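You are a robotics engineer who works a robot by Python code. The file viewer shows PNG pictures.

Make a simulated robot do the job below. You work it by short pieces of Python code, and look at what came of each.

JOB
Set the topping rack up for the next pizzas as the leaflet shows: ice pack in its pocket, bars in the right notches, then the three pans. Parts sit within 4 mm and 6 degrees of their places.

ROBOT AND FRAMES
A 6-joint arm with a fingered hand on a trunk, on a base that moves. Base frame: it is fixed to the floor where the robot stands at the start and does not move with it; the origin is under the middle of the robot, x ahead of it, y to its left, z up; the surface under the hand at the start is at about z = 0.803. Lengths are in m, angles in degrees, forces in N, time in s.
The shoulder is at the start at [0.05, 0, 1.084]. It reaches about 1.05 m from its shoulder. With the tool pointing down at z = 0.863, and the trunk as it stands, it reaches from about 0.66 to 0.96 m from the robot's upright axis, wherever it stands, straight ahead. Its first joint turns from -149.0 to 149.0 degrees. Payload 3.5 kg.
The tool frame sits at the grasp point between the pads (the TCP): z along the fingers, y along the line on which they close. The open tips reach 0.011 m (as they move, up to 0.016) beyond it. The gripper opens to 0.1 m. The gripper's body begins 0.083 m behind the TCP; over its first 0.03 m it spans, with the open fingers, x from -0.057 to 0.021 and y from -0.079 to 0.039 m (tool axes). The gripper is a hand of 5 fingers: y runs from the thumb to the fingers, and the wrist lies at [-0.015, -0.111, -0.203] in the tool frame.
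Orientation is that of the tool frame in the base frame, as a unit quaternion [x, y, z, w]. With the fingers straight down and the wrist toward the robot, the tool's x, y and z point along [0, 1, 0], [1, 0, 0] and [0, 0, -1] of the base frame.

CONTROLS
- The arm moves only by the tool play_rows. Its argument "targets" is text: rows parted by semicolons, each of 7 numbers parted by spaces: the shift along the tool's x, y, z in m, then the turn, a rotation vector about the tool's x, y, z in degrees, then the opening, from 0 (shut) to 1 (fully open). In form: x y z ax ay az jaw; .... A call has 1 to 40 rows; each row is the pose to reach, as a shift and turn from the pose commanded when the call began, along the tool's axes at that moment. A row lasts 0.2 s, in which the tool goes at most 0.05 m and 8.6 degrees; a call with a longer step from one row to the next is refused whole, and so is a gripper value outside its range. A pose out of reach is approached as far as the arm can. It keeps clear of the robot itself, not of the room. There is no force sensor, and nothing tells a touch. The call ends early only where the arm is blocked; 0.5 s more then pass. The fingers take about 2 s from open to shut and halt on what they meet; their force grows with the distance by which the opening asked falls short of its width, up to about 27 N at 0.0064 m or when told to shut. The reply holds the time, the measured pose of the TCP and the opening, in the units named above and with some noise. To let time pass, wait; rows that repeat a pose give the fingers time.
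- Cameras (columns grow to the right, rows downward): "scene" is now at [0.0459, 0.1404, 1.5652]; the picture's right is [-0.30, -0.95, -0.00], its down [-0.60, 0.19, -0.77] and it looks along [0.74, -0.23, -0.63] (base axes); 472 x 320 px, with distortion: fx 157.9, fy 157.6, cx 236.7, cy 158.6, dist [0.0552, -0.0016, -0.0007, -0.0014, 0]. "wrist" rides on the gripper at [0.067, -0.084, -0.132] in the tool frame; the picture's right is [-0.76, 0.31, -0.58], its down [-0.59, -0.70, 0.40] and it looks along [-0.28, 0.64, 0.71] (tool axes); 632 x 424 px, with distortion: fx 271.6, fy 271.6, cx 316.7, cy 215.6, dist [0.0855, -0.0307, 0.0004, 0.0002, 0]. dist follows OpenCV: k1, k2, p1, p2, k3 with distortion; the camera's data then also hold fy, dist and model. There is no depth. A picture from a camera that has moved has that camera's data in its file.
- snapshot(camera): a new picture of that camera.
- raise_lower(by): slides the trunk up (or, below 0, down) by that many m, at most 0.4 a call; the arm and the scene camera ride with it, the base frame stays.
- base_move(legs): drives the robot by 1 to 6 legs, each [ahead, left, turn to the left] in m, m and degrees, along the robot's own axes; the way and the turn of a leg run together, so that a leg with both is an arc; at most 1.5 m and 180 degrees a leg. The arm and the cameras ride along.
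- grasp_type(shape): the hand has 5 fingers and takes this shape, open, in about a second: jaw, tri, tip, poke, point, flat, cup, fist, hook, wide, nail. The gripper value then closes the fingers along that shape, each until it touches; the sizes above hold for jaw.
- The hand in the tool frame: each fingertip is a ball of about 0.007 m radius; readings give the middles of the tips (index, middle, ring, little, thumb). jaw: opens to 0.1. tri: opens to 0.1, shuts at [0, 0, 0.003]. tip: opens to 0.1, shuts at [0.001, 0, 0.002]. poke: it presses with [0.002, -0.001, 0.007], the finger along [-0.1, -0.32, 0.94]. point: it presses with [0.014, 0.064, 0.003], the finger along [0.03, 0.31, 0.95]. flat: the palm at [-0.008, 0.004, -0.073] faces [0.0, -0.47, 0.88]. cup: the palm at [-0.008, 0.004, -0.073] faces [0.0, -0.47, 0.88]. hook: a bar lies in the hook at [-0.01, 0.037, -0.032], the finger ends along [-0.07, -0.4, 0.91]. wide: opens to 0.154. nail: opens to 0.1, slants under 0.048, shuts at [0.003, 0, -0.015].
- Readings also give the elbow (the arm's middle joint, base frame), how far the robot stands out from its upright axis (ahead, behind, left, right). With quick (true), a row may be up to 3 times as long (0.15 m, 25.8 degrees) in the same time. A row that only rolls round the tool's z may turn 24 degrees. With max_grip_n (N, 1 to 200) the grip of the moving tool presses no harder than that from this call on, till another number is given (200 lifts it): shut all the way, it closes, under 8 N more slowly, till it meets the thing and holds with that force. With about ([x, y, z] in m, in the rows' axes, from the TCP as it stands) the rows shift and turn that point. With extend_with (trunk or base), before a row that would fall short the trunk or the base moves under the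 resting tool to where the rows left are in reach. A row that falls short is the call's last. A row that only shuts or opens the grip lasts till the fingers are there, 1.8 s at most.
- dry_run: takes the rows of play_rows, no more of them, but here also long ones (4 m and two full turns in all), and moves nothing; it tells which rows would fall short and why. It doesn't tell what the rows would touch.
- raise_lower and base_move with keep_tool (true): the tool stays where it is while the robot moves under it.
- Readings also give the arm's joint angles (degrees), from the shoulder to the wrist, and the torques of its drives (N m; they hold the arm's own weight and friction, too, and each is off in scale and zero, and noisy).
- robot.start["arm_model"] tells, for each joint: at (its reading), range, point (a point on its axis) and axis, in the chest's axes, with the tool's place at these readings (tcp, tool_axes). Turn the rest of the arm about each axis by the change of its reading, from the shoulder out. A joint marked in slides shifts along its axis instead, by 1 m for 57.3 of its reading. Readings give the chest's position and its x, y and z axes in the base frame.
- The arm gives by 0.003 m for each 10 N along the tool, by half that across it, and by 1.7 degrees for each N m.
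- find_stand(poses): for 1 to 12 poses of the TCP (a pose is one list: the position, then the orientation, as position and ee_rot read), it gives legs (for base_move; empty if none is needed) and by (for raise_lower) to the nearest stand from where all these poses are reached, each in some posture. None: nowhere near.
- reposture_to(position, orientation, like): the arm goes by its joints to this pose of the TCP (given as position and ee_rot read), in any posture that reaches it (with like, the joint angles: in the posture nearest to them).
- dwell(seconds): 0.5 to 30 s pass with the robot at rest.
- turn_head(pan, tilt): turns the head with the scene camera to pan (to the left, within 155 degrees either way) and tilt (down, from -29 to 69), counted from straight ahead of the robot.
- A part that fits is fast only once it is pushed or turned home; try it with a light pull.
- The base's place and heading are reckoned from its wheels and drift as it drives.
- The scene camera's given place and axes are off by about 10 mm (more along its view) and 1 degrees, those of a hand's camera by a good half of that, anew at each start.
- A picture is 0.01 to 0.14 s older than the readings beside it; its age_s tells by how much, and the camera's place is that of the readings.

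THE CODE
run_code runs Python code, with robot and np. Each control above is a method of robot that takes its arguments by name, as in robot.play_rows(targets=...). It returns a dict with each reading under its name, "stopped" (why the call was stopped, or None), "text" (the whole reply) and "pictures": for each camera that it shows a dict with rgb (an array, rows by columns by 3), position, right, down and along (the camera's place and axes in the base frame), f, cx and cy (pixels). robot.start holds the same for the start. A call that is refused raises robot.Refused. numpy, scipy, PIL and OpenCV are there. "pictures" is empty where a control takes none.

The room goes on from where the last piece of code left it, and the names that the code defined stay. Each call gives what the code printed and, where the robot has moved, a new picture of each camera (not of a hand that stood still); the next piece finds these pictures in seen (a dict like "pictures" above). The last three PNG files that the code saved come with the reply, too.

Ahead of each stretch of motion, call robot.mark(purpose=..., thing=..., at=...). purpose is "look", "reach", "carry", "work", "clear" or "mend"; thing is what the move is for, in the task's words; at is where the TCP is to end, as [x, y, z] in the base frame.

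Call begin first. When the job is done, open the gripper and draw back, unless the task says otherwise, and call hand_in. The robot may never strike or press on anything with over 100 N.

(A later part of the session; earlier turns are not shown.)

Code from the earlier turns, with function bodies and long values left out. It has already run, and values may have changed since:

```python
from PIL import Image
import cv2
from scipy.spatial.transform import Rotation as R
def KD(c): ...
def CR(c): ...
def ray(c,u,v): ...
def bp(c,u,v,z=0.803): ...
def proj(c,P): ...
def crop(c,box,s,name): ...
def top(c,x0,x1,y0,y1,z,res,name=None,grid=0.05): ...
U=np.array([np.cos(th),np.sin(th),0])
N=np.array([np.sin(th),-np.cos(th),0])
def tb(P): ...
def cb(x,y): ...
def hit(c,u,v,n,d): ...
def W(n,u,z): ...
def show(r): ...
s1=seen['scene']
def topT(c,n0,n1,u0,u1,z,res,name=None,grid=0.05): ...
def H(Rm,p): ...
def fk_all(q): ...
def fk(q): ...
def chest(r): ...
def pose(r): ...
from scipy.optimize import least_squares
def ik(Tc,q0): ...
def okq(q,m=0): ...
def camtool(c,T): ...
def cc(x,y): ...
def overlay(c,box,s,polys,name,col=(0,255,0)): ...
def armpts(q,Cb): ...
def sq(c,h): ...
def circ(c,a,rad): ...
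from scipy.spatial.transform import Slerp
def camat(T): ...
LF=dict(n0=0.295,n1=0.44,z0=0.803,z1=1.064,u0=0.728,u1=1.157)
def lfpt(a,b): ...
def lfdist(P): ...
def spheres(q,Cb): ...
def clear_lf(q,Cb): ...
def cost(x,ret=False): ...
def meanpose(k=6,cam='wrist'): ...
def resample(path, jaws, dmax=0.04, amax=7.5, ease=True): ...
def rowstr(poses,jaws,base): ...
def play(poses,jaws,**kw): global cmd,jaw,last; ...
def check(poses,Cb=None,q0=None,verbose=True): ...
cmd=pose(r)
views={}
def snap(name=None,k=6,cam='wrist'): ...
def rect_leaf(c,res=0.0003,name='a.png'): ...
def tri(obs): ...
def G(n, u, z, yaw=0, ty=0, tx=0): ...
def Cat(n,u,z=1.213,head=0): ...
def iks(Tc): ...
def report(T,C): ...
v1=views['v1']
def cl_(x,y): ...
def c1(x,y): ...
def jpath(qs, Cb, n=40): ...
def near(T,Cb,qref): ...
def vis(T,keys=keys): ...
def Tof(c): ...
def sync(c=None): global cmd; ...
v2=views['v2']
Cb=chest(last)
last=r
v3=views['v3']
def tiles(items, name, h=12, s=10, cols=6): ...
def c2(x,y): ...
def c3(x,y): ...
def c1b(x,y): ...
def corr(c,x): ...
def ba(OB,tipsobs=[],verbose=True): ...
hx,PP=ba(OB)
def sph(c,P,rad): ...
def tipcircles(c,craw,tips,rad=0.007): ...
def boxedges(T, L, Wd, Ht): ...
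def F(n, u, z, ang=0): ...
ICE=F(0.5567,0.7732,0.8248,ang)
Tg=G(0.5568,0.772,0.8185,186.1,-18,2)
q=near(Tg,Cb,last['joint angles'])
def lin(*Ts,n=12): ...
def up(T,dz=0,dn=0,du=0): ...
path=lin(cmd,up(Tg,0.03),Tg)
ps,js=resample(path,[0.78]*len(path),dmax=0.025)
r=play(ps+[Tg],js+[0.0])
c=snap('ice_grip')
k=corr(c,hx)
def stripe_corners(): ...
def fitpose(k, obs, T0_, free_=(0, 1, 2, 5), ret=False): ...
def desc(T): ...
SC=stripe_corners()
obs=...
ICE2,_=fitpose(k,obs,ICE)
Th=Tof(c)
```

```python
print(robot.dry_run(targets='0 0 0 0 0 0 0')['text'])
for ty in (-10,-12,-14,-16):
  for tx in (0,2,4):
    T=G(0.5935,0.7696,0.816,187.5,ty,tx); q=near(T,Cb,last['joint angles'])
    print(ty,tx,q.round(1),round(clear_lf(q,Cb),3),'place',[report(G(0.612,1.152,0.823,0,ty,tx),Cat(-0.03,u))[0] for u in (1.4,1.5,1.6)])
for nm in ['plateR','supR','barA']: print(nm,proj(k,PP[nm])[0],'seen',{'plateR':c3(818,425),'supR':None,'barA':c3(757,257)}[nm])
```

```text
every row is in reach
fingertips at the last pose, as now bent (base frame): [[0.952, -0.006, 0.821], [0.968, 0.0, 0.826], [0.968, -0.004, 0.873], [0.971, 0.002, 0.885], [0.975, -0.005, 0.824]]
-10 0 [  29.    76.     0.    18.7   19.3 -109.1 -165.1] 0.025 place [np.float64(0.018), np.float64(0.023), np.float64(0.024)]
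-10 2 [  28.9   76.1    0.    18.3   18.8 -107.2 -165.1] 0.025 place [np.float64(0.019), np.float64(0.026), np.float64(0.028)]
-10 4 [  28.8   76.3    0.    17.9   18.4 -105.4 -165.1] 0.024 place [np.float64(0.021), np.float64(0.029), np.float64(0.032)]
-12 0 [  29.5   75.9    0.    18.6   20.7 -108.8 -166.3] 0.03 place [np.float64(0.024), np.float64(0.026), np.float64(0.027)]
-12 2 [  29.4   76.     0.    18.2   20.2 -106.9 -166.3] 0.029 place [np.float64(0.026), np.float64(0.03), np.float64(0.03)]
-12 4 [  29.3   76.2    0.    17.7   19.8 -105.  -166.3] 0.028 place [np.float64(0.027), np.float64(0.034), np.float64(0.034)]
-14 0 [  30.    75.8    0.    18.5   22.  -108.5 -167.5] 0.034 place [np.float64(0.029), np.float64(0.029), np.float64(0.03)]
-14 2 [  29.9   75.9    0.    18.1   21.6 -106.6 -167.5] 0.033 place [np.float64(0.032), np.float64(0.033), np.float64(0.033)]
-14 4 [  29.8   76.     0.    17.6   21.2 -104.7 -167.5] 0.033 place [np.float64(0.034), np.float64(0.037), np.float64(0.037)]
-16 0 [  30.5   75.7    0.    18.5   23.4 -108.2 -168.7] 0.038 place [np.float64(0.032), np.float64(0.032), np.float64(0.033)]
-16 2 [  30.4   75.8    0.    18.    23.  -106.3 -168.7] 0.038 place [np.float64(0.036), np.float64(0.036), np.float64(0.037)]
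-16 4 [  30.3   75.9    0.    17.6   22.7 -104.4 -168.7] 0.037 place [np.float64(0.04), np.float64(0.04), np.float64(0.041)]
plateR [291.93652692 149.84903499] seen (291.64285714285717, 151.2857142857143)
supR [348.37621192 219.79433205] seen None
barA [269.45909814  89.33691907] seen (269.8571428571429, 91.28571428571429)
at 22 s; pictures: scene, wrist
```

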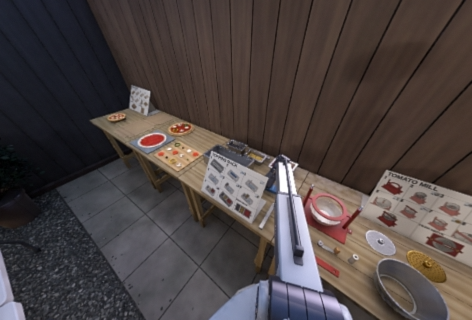

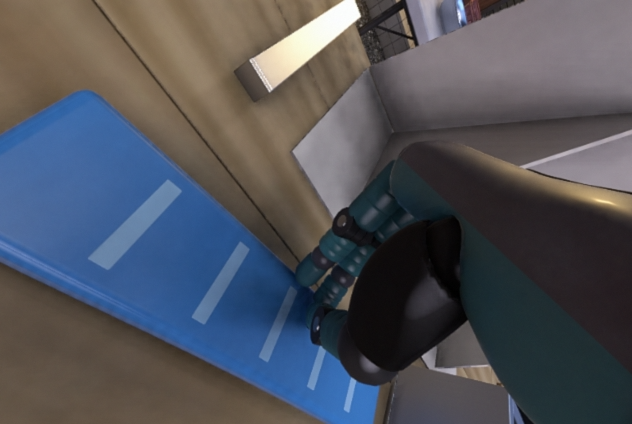

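```python
Tg=G(0.5935,0.7705,0.8165,187.5,-12,1)
robot.mark(purpose='mend',thing='ice pack',at=Tg[:3,3].tolist())
Tu=G(0.575,0.771,0.858,187,-14,2)
path=lin(cmd,up(cmd,0.025),Tu); ps,js=resample(path,[0]*len(path),dmax=0.025); check(ps)
play(ps,js)
last=robot.grasp_type(shape='jaw')
c=snap(k=2); sync(c); k=corr(c,hx)
overlay(k,(0,0,480,424),2.8,boxedges(ICE2,0.24,0.052,0.024),'b.png')
path=lin(cmd,up(Tg,0.022),Tg); ps,js=resample(path,list(np.linspace(1,0.74,len(path))),dmax=0.02); check(ps)
r=play(ps,js); print(r['fingertips'],r['joint torques'])
c=snap('ice_pre'); k=corr(c,hx); Th=Tof(c); print(tb(Th[:3,3]*1000)); print([ (tb((Th@np.r_[t,1])[:3]*10)/10).round(4) for t in r['fingertips']])
overlay(k,(0,0,480,424),2.8,boxedges(ICE2,0.24,0.052,0.024)+tipcircles(k,c,r['fingertips']),'a.png');
```

```text
rows 3 min leaflet clear 0.033 at 0 qmin [  29.2   76.1    0.    15.9   22.5 -108.7 -167.2] qmax [  29.7   78.6    0.    16.7   25.7 -105.5 -165.2] max step [0.3 1.7 0.  0.5 1.7 2.1 1.3]
t 23.7 tcp [0.575 0.77  0.859] err mm [ 0.1 -0.7  1.3] deg [ 0.2 -0.1 -0.4] gap 0.0005 q [29.3, 78.7, 0.0, 16.6, 22.7, -108.5, -165.1] stopped None
sync mm [ 1.3 -0.5 -1.2] deg 0.38
rows 4 min leaflet clear 0.029 at 3 qmin [  29.3   76.     0.    17.2   20.5 -109.2 -166.1] qmax [  29.3   78.2    0.    18.5   22.  -107.8 -165.3] max step [0.  1.1 0.  0.9 1.2 1.  0.4]
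t 26.4 tcp [0.593 0.77  0.818] err mm [-0.7 -0.7  1.3] deg [-0.2 -0.2 -0.1] gap 0.0743 q [29.3, 76.0, 0.0, 18.3, 20.4, -107.7, -166.0] stopped None
[[0.0055, 0.0437, 0.0033], [-0.011, 0.0447, 0.0034], [-0.0267, 0.0444, 0.0004], [-0.0434, 0.0439, -0.0158], [0.0003, -0.045, 0.0022]] [-0.69, 20.04, -0.87, -8.96, 0.23, -0.91, 0.1]
[592.475 769.309 816.987]
[array([0.5498, 0.7592, 0.8118]), array([0.5467, 0.7751, 0.8151]), array([0.5451, 0.7898, 0.8213]), array([0.5436, 0.8027, 0.8405]), array([0.6371, 0.7751, 0.8156])]
at 26 s; pictures: scene, wrist, b.png, a.png
```

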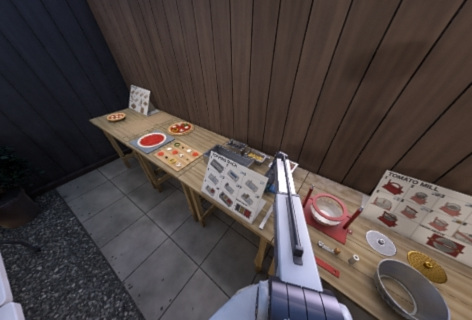

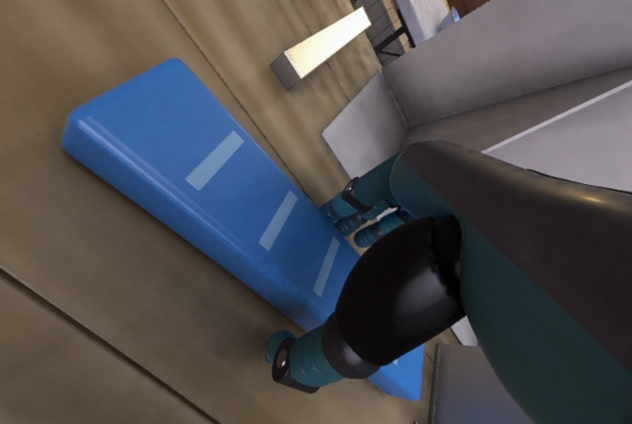

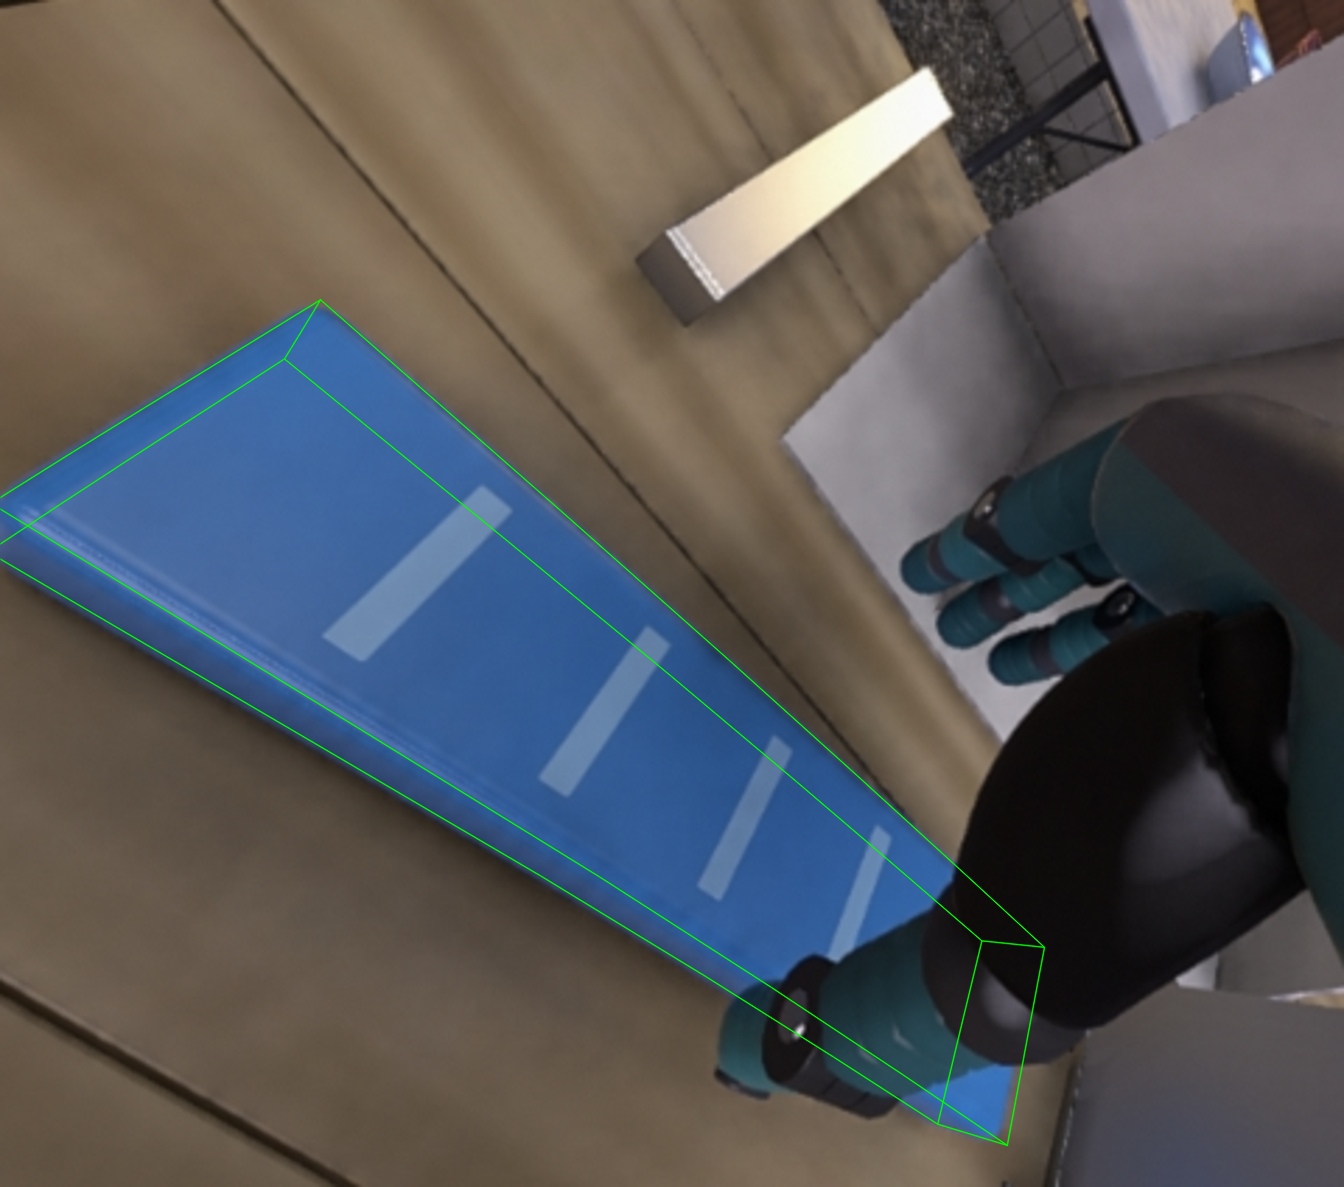

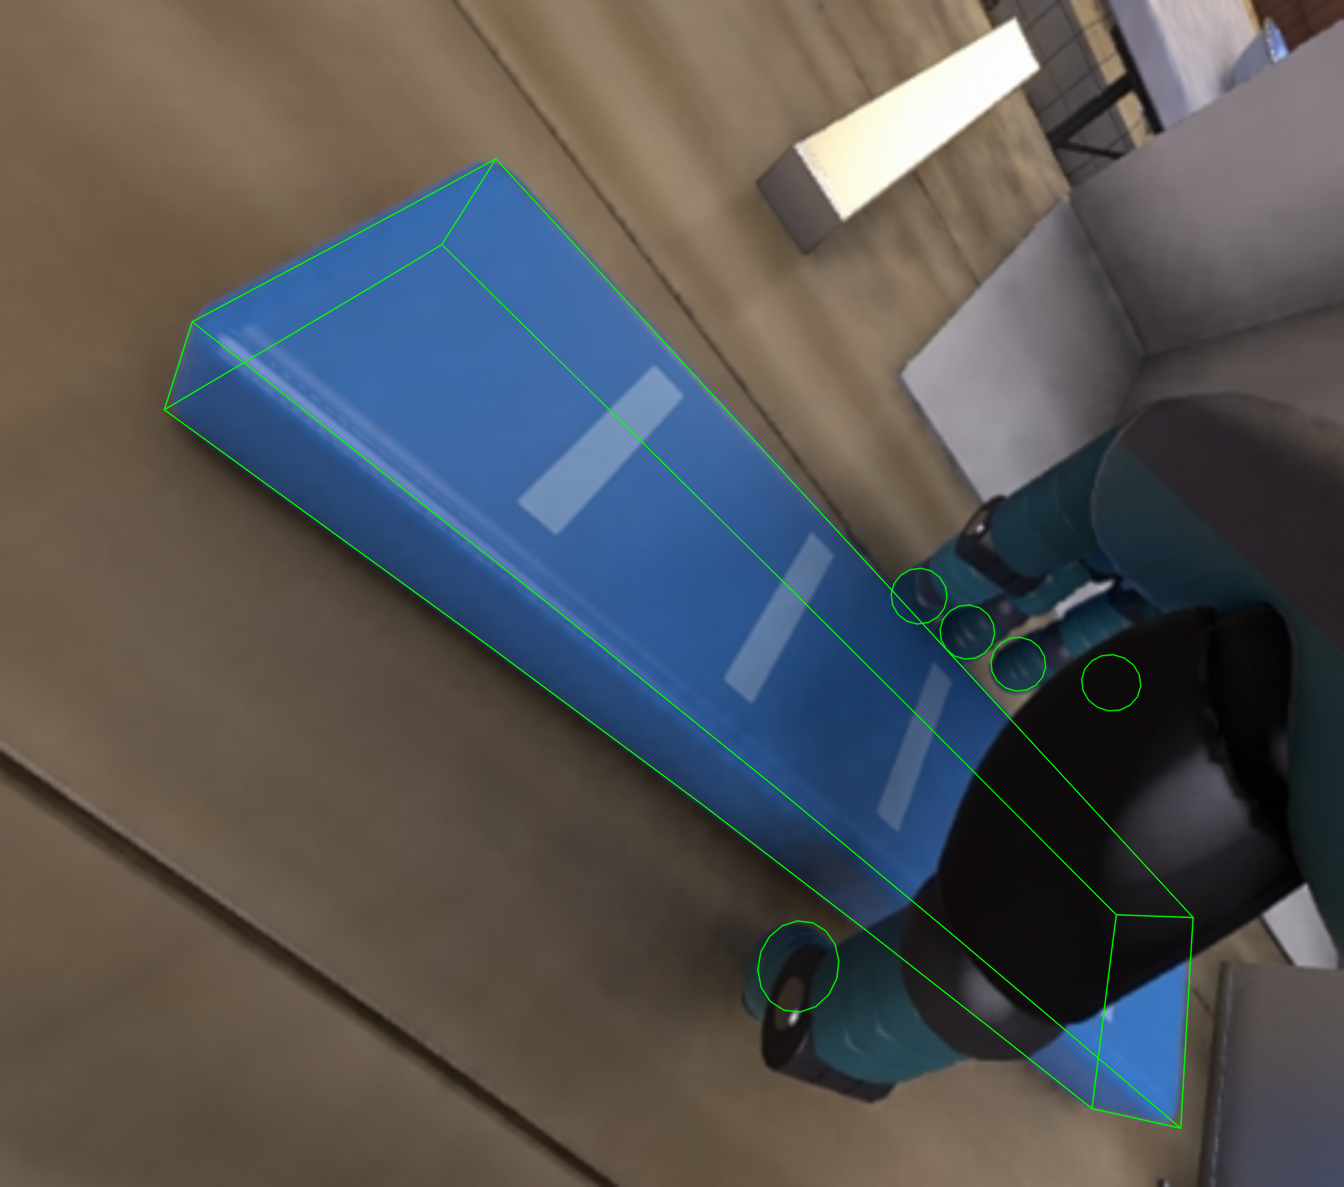

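```python
r=play([cmd.copy()],[0.0],max_grip_n=12); print(r['fingertips'],r['joint torques'])
c=snap('ice_grip2'); k=corr(c,hx); Th=Tof(c); print(tb(Th[:3,3]*1000)); print([ (tb((Th@np.r_[t,1])[:3]*10)/10).round(4) for t in r['fingertips']])
overlay(k,(0,0,480,424),2.8,boxedges(ICE2,0.24,0.052,0.024)+tipcircles(k,c,r['fingertips']),'a.png');
```

```text
t 28.3 tcp [0.593 0.77  0.818] err mm [-0.6 -0.6  1. ] deg [-0.1 -0.2  0. ] gap 0.0497 q [29.2, 76.0, 0.0, 18.3, 20.4, -107.7, -166.1] stopped None
[[0.0053, 0.0302, 0.0032], [-0.0112, 0.0305, 0.0046], [-0.0274, 0.0297, -0.0003], [-0.0427, 0.0466, -0.017], [0.0007, -0.0354, 0.0028]] [-0.76, 20.55, -0.65, -8.79, 0.06, -0.82, 0.18]
[592.694 769.473 816.699]
[array([0.5634, 0.7612, 0.8119]), array([0.561 , 0.7775, 0.8139]), array([0.5598, 0.7923, 0.822 ]), array([0.5412, 0.8016, 0.8412]), array([0.6279, 0.7738, 0.8145])]
at 28 s; pictures: scene, wrist, a.png
```

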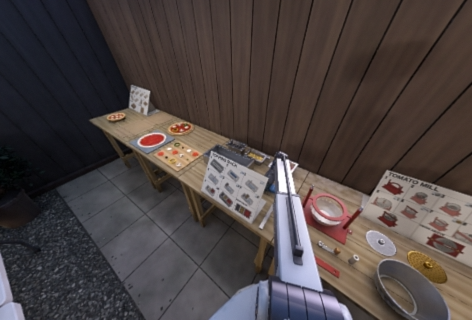

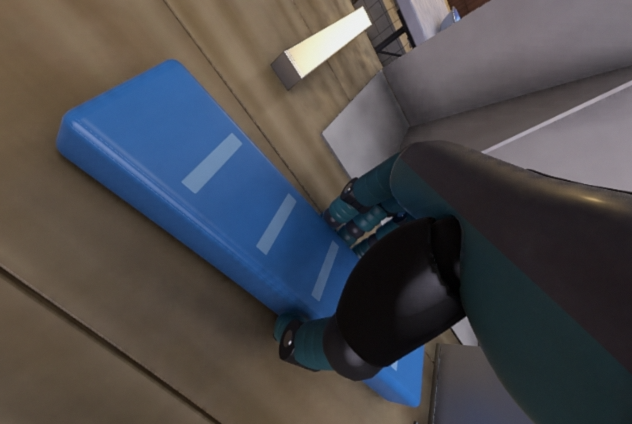

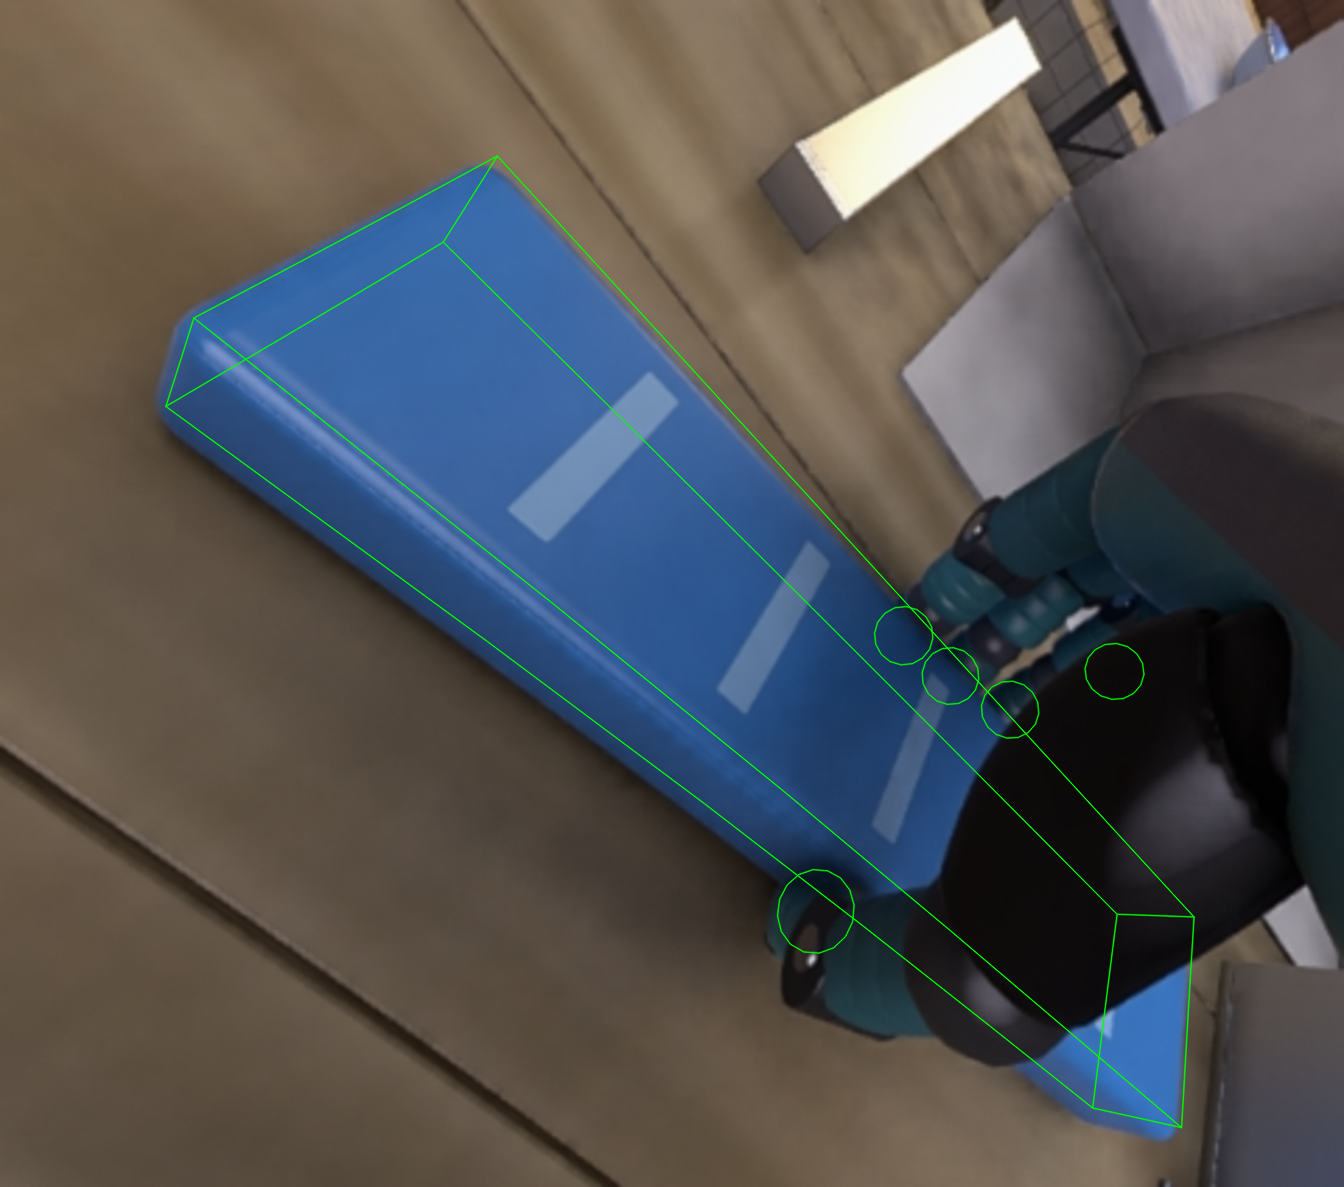

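```python
robot.mark(purpose='carry',thing='ice pack',at=W(0.612,1.152,0.823).tolist())
T1=up(cmd,0.03); T2=G(0.60,0.775,0.91,183,-12,5)
path=lin(cmd,T1,T2); ps,js=resample(path,[0]*len(path),dmax=0.022); check(ps)
r=play(ps,js); print(r['fingertips'],r['joint torques'])
c=snap('ice_lift'); k=corr(c,hx); Th=Tof(c)
ICE_T=np.linalg.inv(Tof(views['ice_grip2']))@up(ICE2,0,0.002,0)
overlay(k,(0,0,480,424),2.8,boxedges(Th@ICE_T,0.24,0.052,0.024),'a.png');
```

```text
rows 6 min leaflet clear 0.031 at 0 qmin [  29.3   76.8    0.    16.8   20.6 -109.7 -165.9] qmax [  29.4   83.1    0.    18.3   22.3 -108.5 -159.6] max step [0.1 1.5 0.  0.4 0.5 1.2 1.7]
t 30.0 tcp [0.598 0.776 0.911] err mm [-1.9  1.2  0.9] deg [0.  0.1 0.3] gap 0.0498 q [29.3, 83.2, 0.0, 16.7, 22.2, -109.3, -159.8] stopped None
[[0.0053, 0.0302, 0.0032], [-0.0112, 0.0305, 0.0046], [-0.0276, 0.0296, 0.0017], [-0.0434, 0.0497, -0.0185], [0.0007, -0.0354, 0.0028]] [-0.86, 21.58, -0.61, -5.4, 0.44, -0.95, 0.12]
at 30 s; pictures: scene, wrist, a.png
```

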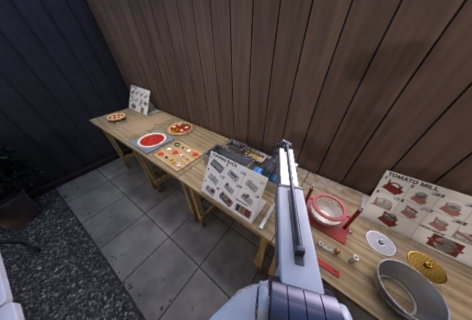

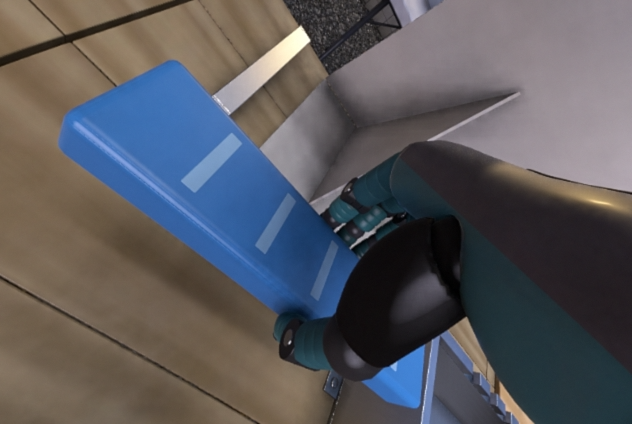

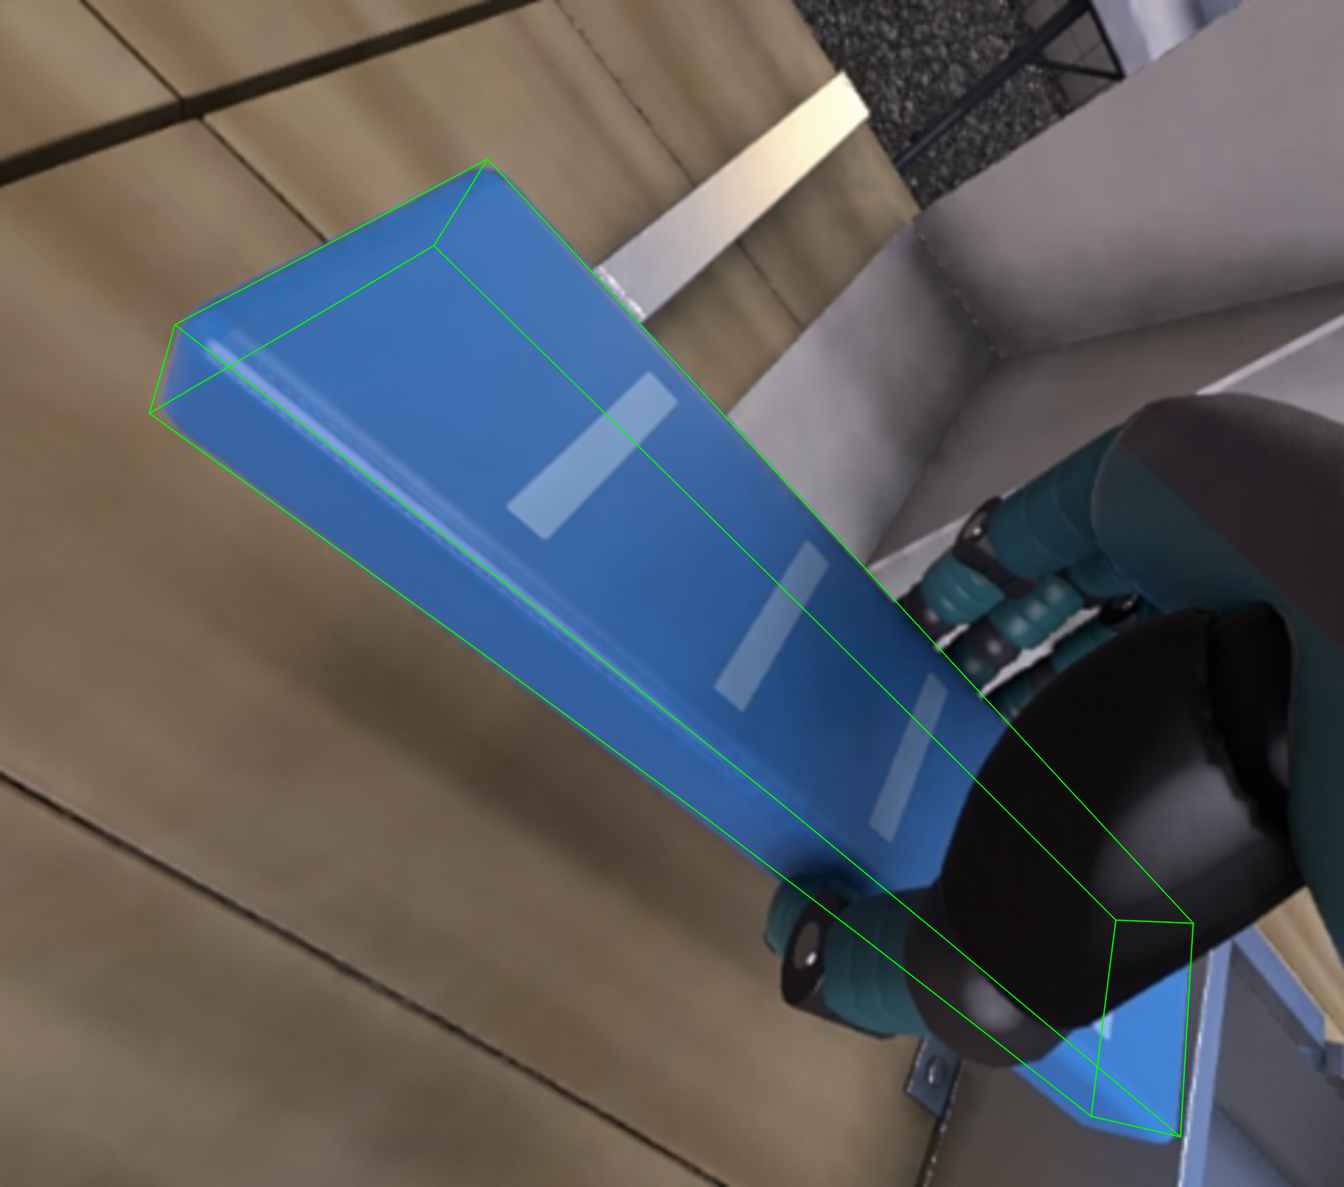

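```python
Ts=[G(0.60,0.775,0.91,183,-12,5),G(0.612,0.81,0.965,150,-12,8),G(0.625,0.88,0.995,90,-12,3),G(0.63,0.95,1.0,40,-12,1),G(0.63,0.99,1.0,0,-12,1)]
def spl(Ts,n=15):
    from scipy.interpolate import PchipInterpolator
    from scipy.spatial.transform import RotationSpline
    s=np.r_[0,np.cumsum([max(np.linalg.norm(B[:3,3]-A[:3,3])/0.04,np.degrees(R.from_matrix(A[:3,:3].T@B[:3,:3]).magnitude())/7.5,1e-3) for A,B in zip(Ts[:-1],Ts[1:])])]
    f=PchipInterpolator(s,np.array([A[:3,3] for A in Ts])); sl=Slerp(s,R.from_matrix([A[:3,:3] for A in Ts]))
    return [H(sl(t).as_matrix(),f(t)) for t in np.linspace(0,s[-1]-1e-9,n*len(Ts))]
path=spl([cmd]+Ts[1:]); ps,js=resample(path,[0]*len(path),amax=8); qs=check(ps)
print([(round(u,2),report(ps[-1],Cat(-0.03,u))) for u in np.arange(0.4,1.6,0.15)])
if min(clear_lf(q,Cb) for q in qs)>0.04:
    r=play(ps,js); print(r['fingertips'])
    c=snap('v4'); k=corr(c,hx); Th=Tof(c)
    overlay(k,(0,0,480,424),2.8,boxedges(Th@ICE_T,0.24,0.052,0.024),'a.png');
```

```text
rows 24 min leaflet clear 0.053 at 16 qmin [   5.8   83.8    0.    11.9  -34.9 -107.7 -155.3] qmax [ 29.6  89.3   0.   17.6  33.  -52.   49.5] max step [ 1.9  1.2  0.   1.   7.4  4.9 12.5]
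[(np.float64(0.4), (np.float64(0.088), array([   6.,   89.,    0.,   17.,  145.,   74., -131.]))), (np.float64(0.55), (np.float64(0.088), array([  15.,   89.,    0.,   11.,  147.,   69., -138.]))), (np.float64(0.7), (np.float64(0.088), array([  26.,   89.,    0.,    6.,  152.,   63., -149.]))), (np.float64(0.85), (np.float64(0.088), array([  40.,   89.,    0.,    3.,  159.,   57., -164.]))), (np.float64(1.0), (np.float64(0.088), array([ 57.,  89.,   0.,   2., -10., -52.,  -3.]))), (np.float64(1.15), (np.float64(0.088), array([ 72.,  89.,   0.,   4.,   2., -51., -23.]))), (np.float64(1.3), (np.float64(0.088), array([ 86.,  89.,   0.,   8.,  12., -53., -40.]))), (np.float64(1.45), (np.float64(0.088), array([  96.,   89.,    0.,   13., -161.,   56.,  128.]))), (np.float64(1.6), (-1, None))]
t 36.0 tcp [0.628 0.99  1.001] err mm [-1.7  0.5  1.3] deg [-0.1 -0.3  0.1] gap 0.0497 q [5.7, 89.4, 0.0, 17.5, -35.1, -73.8, 49.4] stopped None
[[0.0053, 0.0302, 0.0032], [-0.0112, 0.0305, 0.0046], [-0.0267, 0.0306, 0.0001], [-0.0432, 0.0521, -0.0204], [0.0003, -0.0355, 0.0017]]
at 36 s; pictures: scene, wrist, a.png
```

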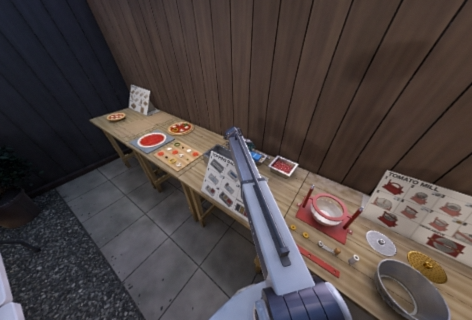

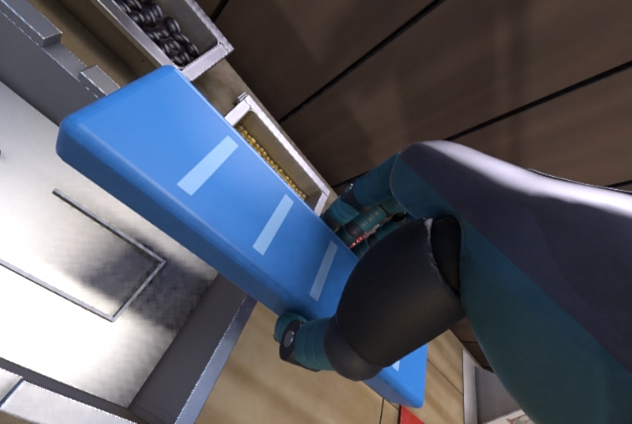

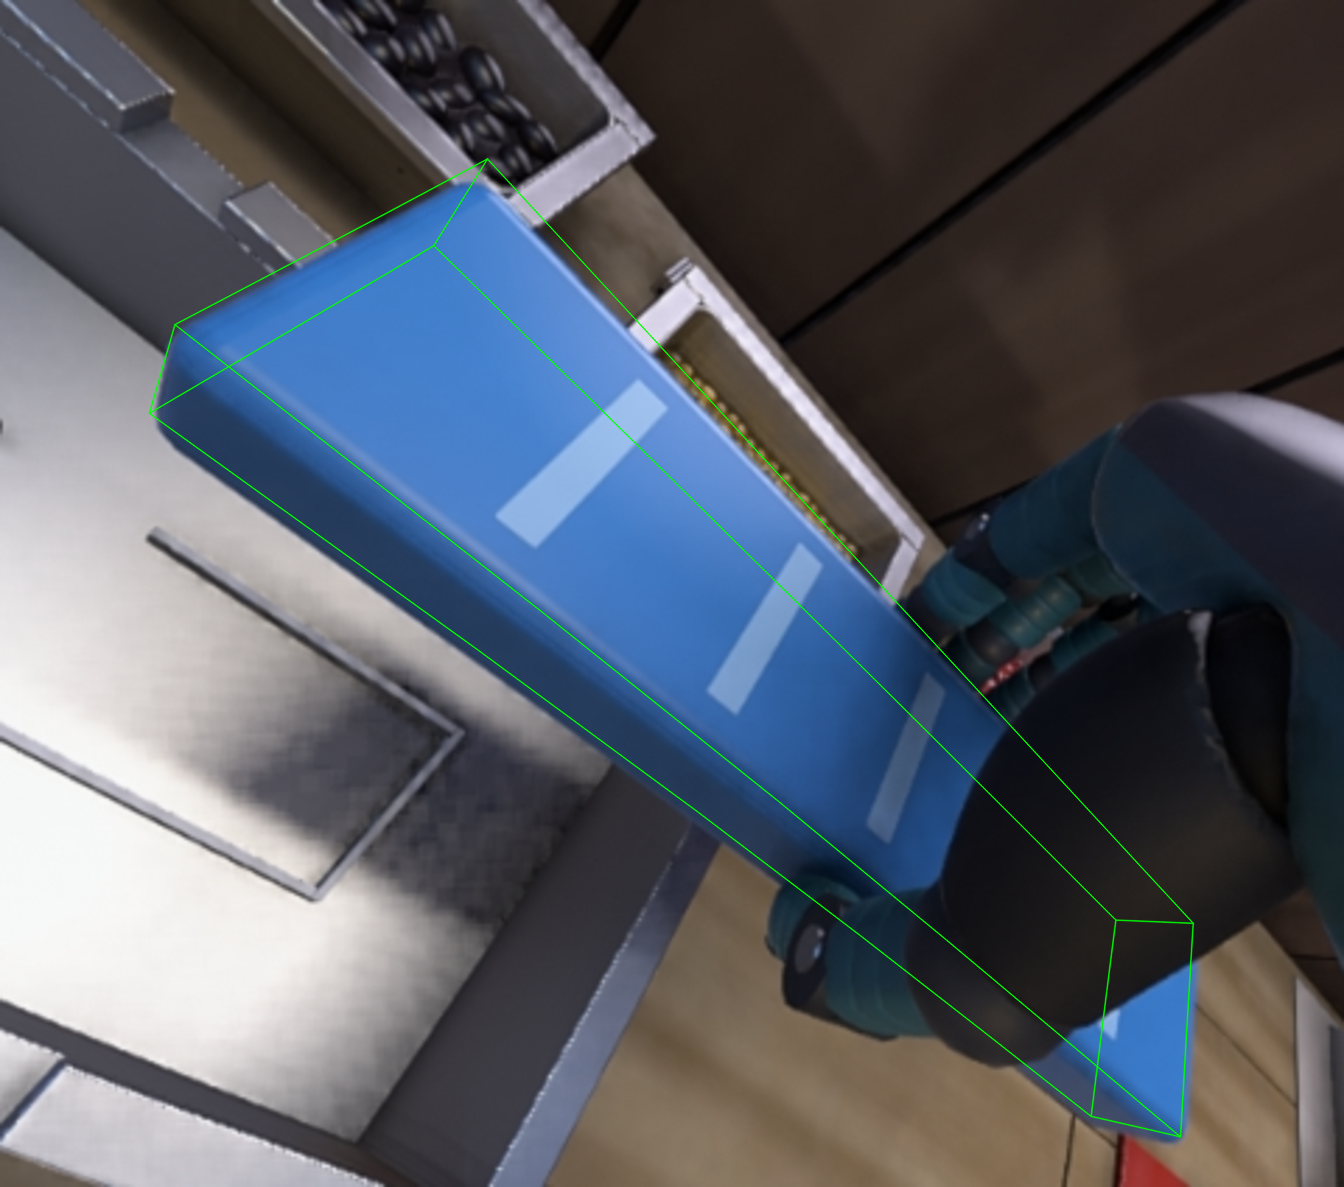

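```python
from scipy.ndimage import map_coordinates,gaussian_filter
handpoly=np.array([(245,355),(318,305),(335,245),(300,215),(318,185),(408,135),(470,140),(632,178),(632,424),(245,424)],np.int32)
def raybox(o,D,T,h):
    # o origin, D (n,3) directions scaled so target at t=1 ; True if box is hit before target
    Ti=np.linalg.inv(T); ol=Ti[:3,:3]@o+Ti[:3,3]; d=D@Ti[:3,:3].T; d[np.abs(d)<1e-12]=1e-12
    t1=(-h-ol)/d; t2=(h-ol)/d; tn=np.minimum(t1,t2).max(1); tf=np.maximum(t1,t2).min(1)
    return (tn<tf)&(tn>0)&(tn<0.995)
def bx(T,x0,x1,y0,y1,z0,z1): return (T@H(np.eye(3),[(x0+x1)/2,(y0+y1)/2,(z0+z1)/2]),np.abs([x1-x0,y1-y0,z1-z0])/2-0.0006)
RP=dict(n=0.6122,u=1.1515,z=0.894,ang=0.,L=0.392,Wd=0.183,t=0.014,Ht=0.093,a=0.081,b=0.027,nw=0.024,nd=0.012,fl=0.087,pl=0.122,pw=0.028,rt=0.003,rh=0.008,gap=0.018)
def rack_model(p,T=None):
    T=F(p['n'],p['u'],p['z'],p['ang']) if T is None else T
    L,Wd,t=p['L']/2,p['Wd']/2,p['t']; S=[]; B=[]
    cs=[p['a'],p['b'],-p['b'],-p['a']]; w=p['nw']/2; nd=p['nd']; fl=p['fl']
    for s in (1,-1):
        S+=[((s*L,-Wd,0),(s*L,Wd,0)),((s*(L-t),-Wd+t,0),(s*(L-t),Wd-t,0)),((s*L,-Wd,-p['Ht']),(s*L,Wd,-p['Ht'])),((-L,s*Wd,-p['Ht']),(L,s*Wd,-p['Ht'])),((s*(L-t),-Wd+t,-fl),(s*(L-t),Wd-t,-fl)),((-L+t,s*(Wd-t),-fl),(L-t,s*(Wd-t),-fl))]
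        B+=[bx(T,s*L,s*(L-t),-Wd,Wd,-p['Ht'],0),bx(T,-L,L,s*Wd,s*(Wd-t),-p['Ht'],-nd)]
        xs=[L]+[c+e for c in cs for e in (w,-w)]+[-L]
        for i in range(0,10,2):
            S+=[((xs[i],s*Wd,0),(xs[i+1],s*Wd,0)),((min(xs[i],L-t),s*(Wd-t),0),(max(xs[i+1],-L+t),s*(Wd-t),0))]; B.append(bx(T,xs[i],xs[i+1],s*Wd,s*(Wd-t),-nd-0.002,0))
        for x in xs[1:-1]: S+=[((x,s*Wd,0),(x,s*(Wd-t),0)),((x,s*Wd,-nd),(x,s*(Wd-t),-nd))]
        for c_ in cs: S+=[((c_+w,s*y,-nd),(c_-w,s*y,-nd)) for y in (Wd,Wd-t)]
        for e in (1,-1): S+=[((e*L,s*Wd,0),(e*L,s*Wd,-p['Ht']))]
    return T,S,B
def rails(p,T):
    zt=-p['fl']+p['rh']; a=p['pl']+p['rt']/2; b=p['pw']+p['rt']/2
    return [[(T@[x,y,zt,1])[:3] for x,y in [(s*p['gap'],b),(s*a,b),(s*a,-b),(s*p['gap'],-b)]] for s in (1,-1)]
def samples(T,S,step=0.004,counts=None):
    Ps=[];Ds=[];cn=[]
    for i,(a,b) in enumerate(S):
        a=np.array(a,float);b=np.array(b,float); m=counts[i] if counts else max(2,int(np.linalg.norm(b-a)/step)); cn.append(m)
        ts=(np.arange(m)+0.5)/m; ts=0.08+0.84*ts if m<6 else ts
        Ps.append(a+ts[:,None]*(b-a)); Ds.append(np.tile((b-a)/np.linalg.norm(b-a),(m,1)))
    P=np.concatenate(Ps)@T[:3,:3].T+T[:3,3]; D=np.concatenate(Ds)@T[:3,:3].T
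    return P,D,cn
def visible(k,P,B,poly=handpoly):
    o=np.array(k['position']); ok=(P-o)@k['along']>0.03
    Q=(P-o)@CR(k); ok&=(Q[:,0]**2+Q[:,1]**2)<2.3*Q[:,2]**2
    for T,h in B: ok&=~raybox(o,P-o,T,h)
    uv=proj(k,P); ok&=(uv[:,0]>4)&(uv[:,0]<627)&(uv[:,1]>4)&(uv[:,1]<419)
    m=np.zeros((424,632),'u1'); cv2.fillPoly(m,[poly],1); ii=np.clip(np.nan_to_num(uv),0,[631,423]).astype(int); ok&=m[ii[:,1],ii[:,0]]==0
    return ok
def findedges(k,P,D,rng_=2.5,thr=4):
    if 'g' not in k: k['g']=[gaussian_filter(k['rgb'][...,i].astype(float),0.6) for i in range(3)]
    uv=proj(k,P); t=proj(k,P+D*0.001)-uv; t/=np.linalg.norm(t,axis=1,keepdims=True); nn=np.stack([-t[:,1],t[:,0]],1)
    s=np.arange(-rng_-0.5,rng_+0.51,0.25); g=0
    for ch in k['g']:
        pr=0
        for o in (-1,0,1):
            X=uv[:,None]+s[None,:,None]*nn[:,None]+o*t[:,None]; pr=pr+map_coordinates(ch,[X[...,1],X[...,0]],order=1,mode='nearest')/3
        g=g+(pr[:,4:]-pr[:,:-4])**2
    g=np.sqrt(g/3); ss=s[2:-2]; sc=g*np.exp(-ss**2/(2*(rng_*0.9)**2)); j=sc.argmax(1); ii=np.arange(len(j))
    ok=(g[ii,j]>thr)&(j>0)&(j<len(ss)-1)
    return uv+ss[j][:,None]*nn,nn,ok
def edgefit(model,p,free_,ks,occl=None,rngs=(3,2,1.5,1.5),polys=None,prior=None):
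    p=dict(p); p0=dict(p)
    for rg in rngs:
        T,S,B=model(p); P,D,cn=samples(T,S); data=[]
        for i,k in enumerate(ks):
            ok=visible(k,P,B+(occl[i] if occl else []),polys[i] if polys else handpoly); ii=np.where(ok)[0]
            q,nn,o2=findedges(k,P[ii],D[ii],rg); data.append((k,ii[o2],q[o2],nn[o2]))
        sc=np.array([1. if f in ('ang','rx','ry') else 0.001 for f in free_])
        def f(x):
            pp=dict(p); pp.update({a:p[a]+b for a,b in zip(free_,x*sc)}); T,S,B=model(pp); P,_,_=samples(T,S,counts=cn)
            return np.concatenate([((proj(k,P[ii])-q)*nn).sum(1) for k,ii,q,nn in data]+[0.02*x])
        s=least_squares(f,np.zeros(len(free_)),loss='soft_l1',f_scale=0.4); p.update({a:p[a]+b for a,b in zip(free_,s.x*sc)})
    print('pts',[len(d[1]) for d in data],'med res %.2f'%np.median(np.abs(s.fun)),{a:round(float(p[a]),4) for a in free_})
    return p
def drawmodel(k,model,p,box,s,name,occl=[],extra=[],poly=handpoly):
    T,S,B=model(p); P,D,_=samples(T,S,0.002); ok=visible(k,P,B+occl,poly)
    im=overlay(k,box,s,extra,None,(255,255,0))
    for q in (proj(k,P[ok])+0.5-box[:2])*s: cv2.circle(im,(int(q[0]),int(q[1])),1,(0,255,0),-1)
    Image.fromarray(im).save(name)
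v4=views['v4']; k1,k2,k4=[corr(v,hx) for v in (v1,v2,v4)]
def icebox(T): return bx(T,-0.124,0.124,-0.03,0.03,-0.027,0.003)
oc4=[icebox(Tof(v4)@ICE_T)]
RP=edgefit(rack_model,RP,['n','u','z','ang','L','Wd','t','Ht','a','b','nw','nd','fl'],[k1,k2,k4],[[],[],oc4])
T=rack_model(RP)[0]
drawmodel(k2,rack_model,RP,(95,20,300,280),5,'a.png',extra=rails(RP,T)); drawmodel(k4,rack_model,RP,(0,0,300,424),3.2,'b.png',oc4,extra=rails(RP,T))
```

```text
pts [551, 858, 74] med res 0.24 {'n': 0.6124, 'u': 1.1472, 'z': 0.8942, 'ang': -0.317, 'L': 0.3857, 'Wd': 0.1812, 't': 0.0131, 'Ht': 0.0931, 'a': 0.0805, 'b': 0.0269, 'nw': 0.0222, 'nd': 0.0029, 'fl': 0.0893}
at 36 s; pictures: a.png, b.png
```

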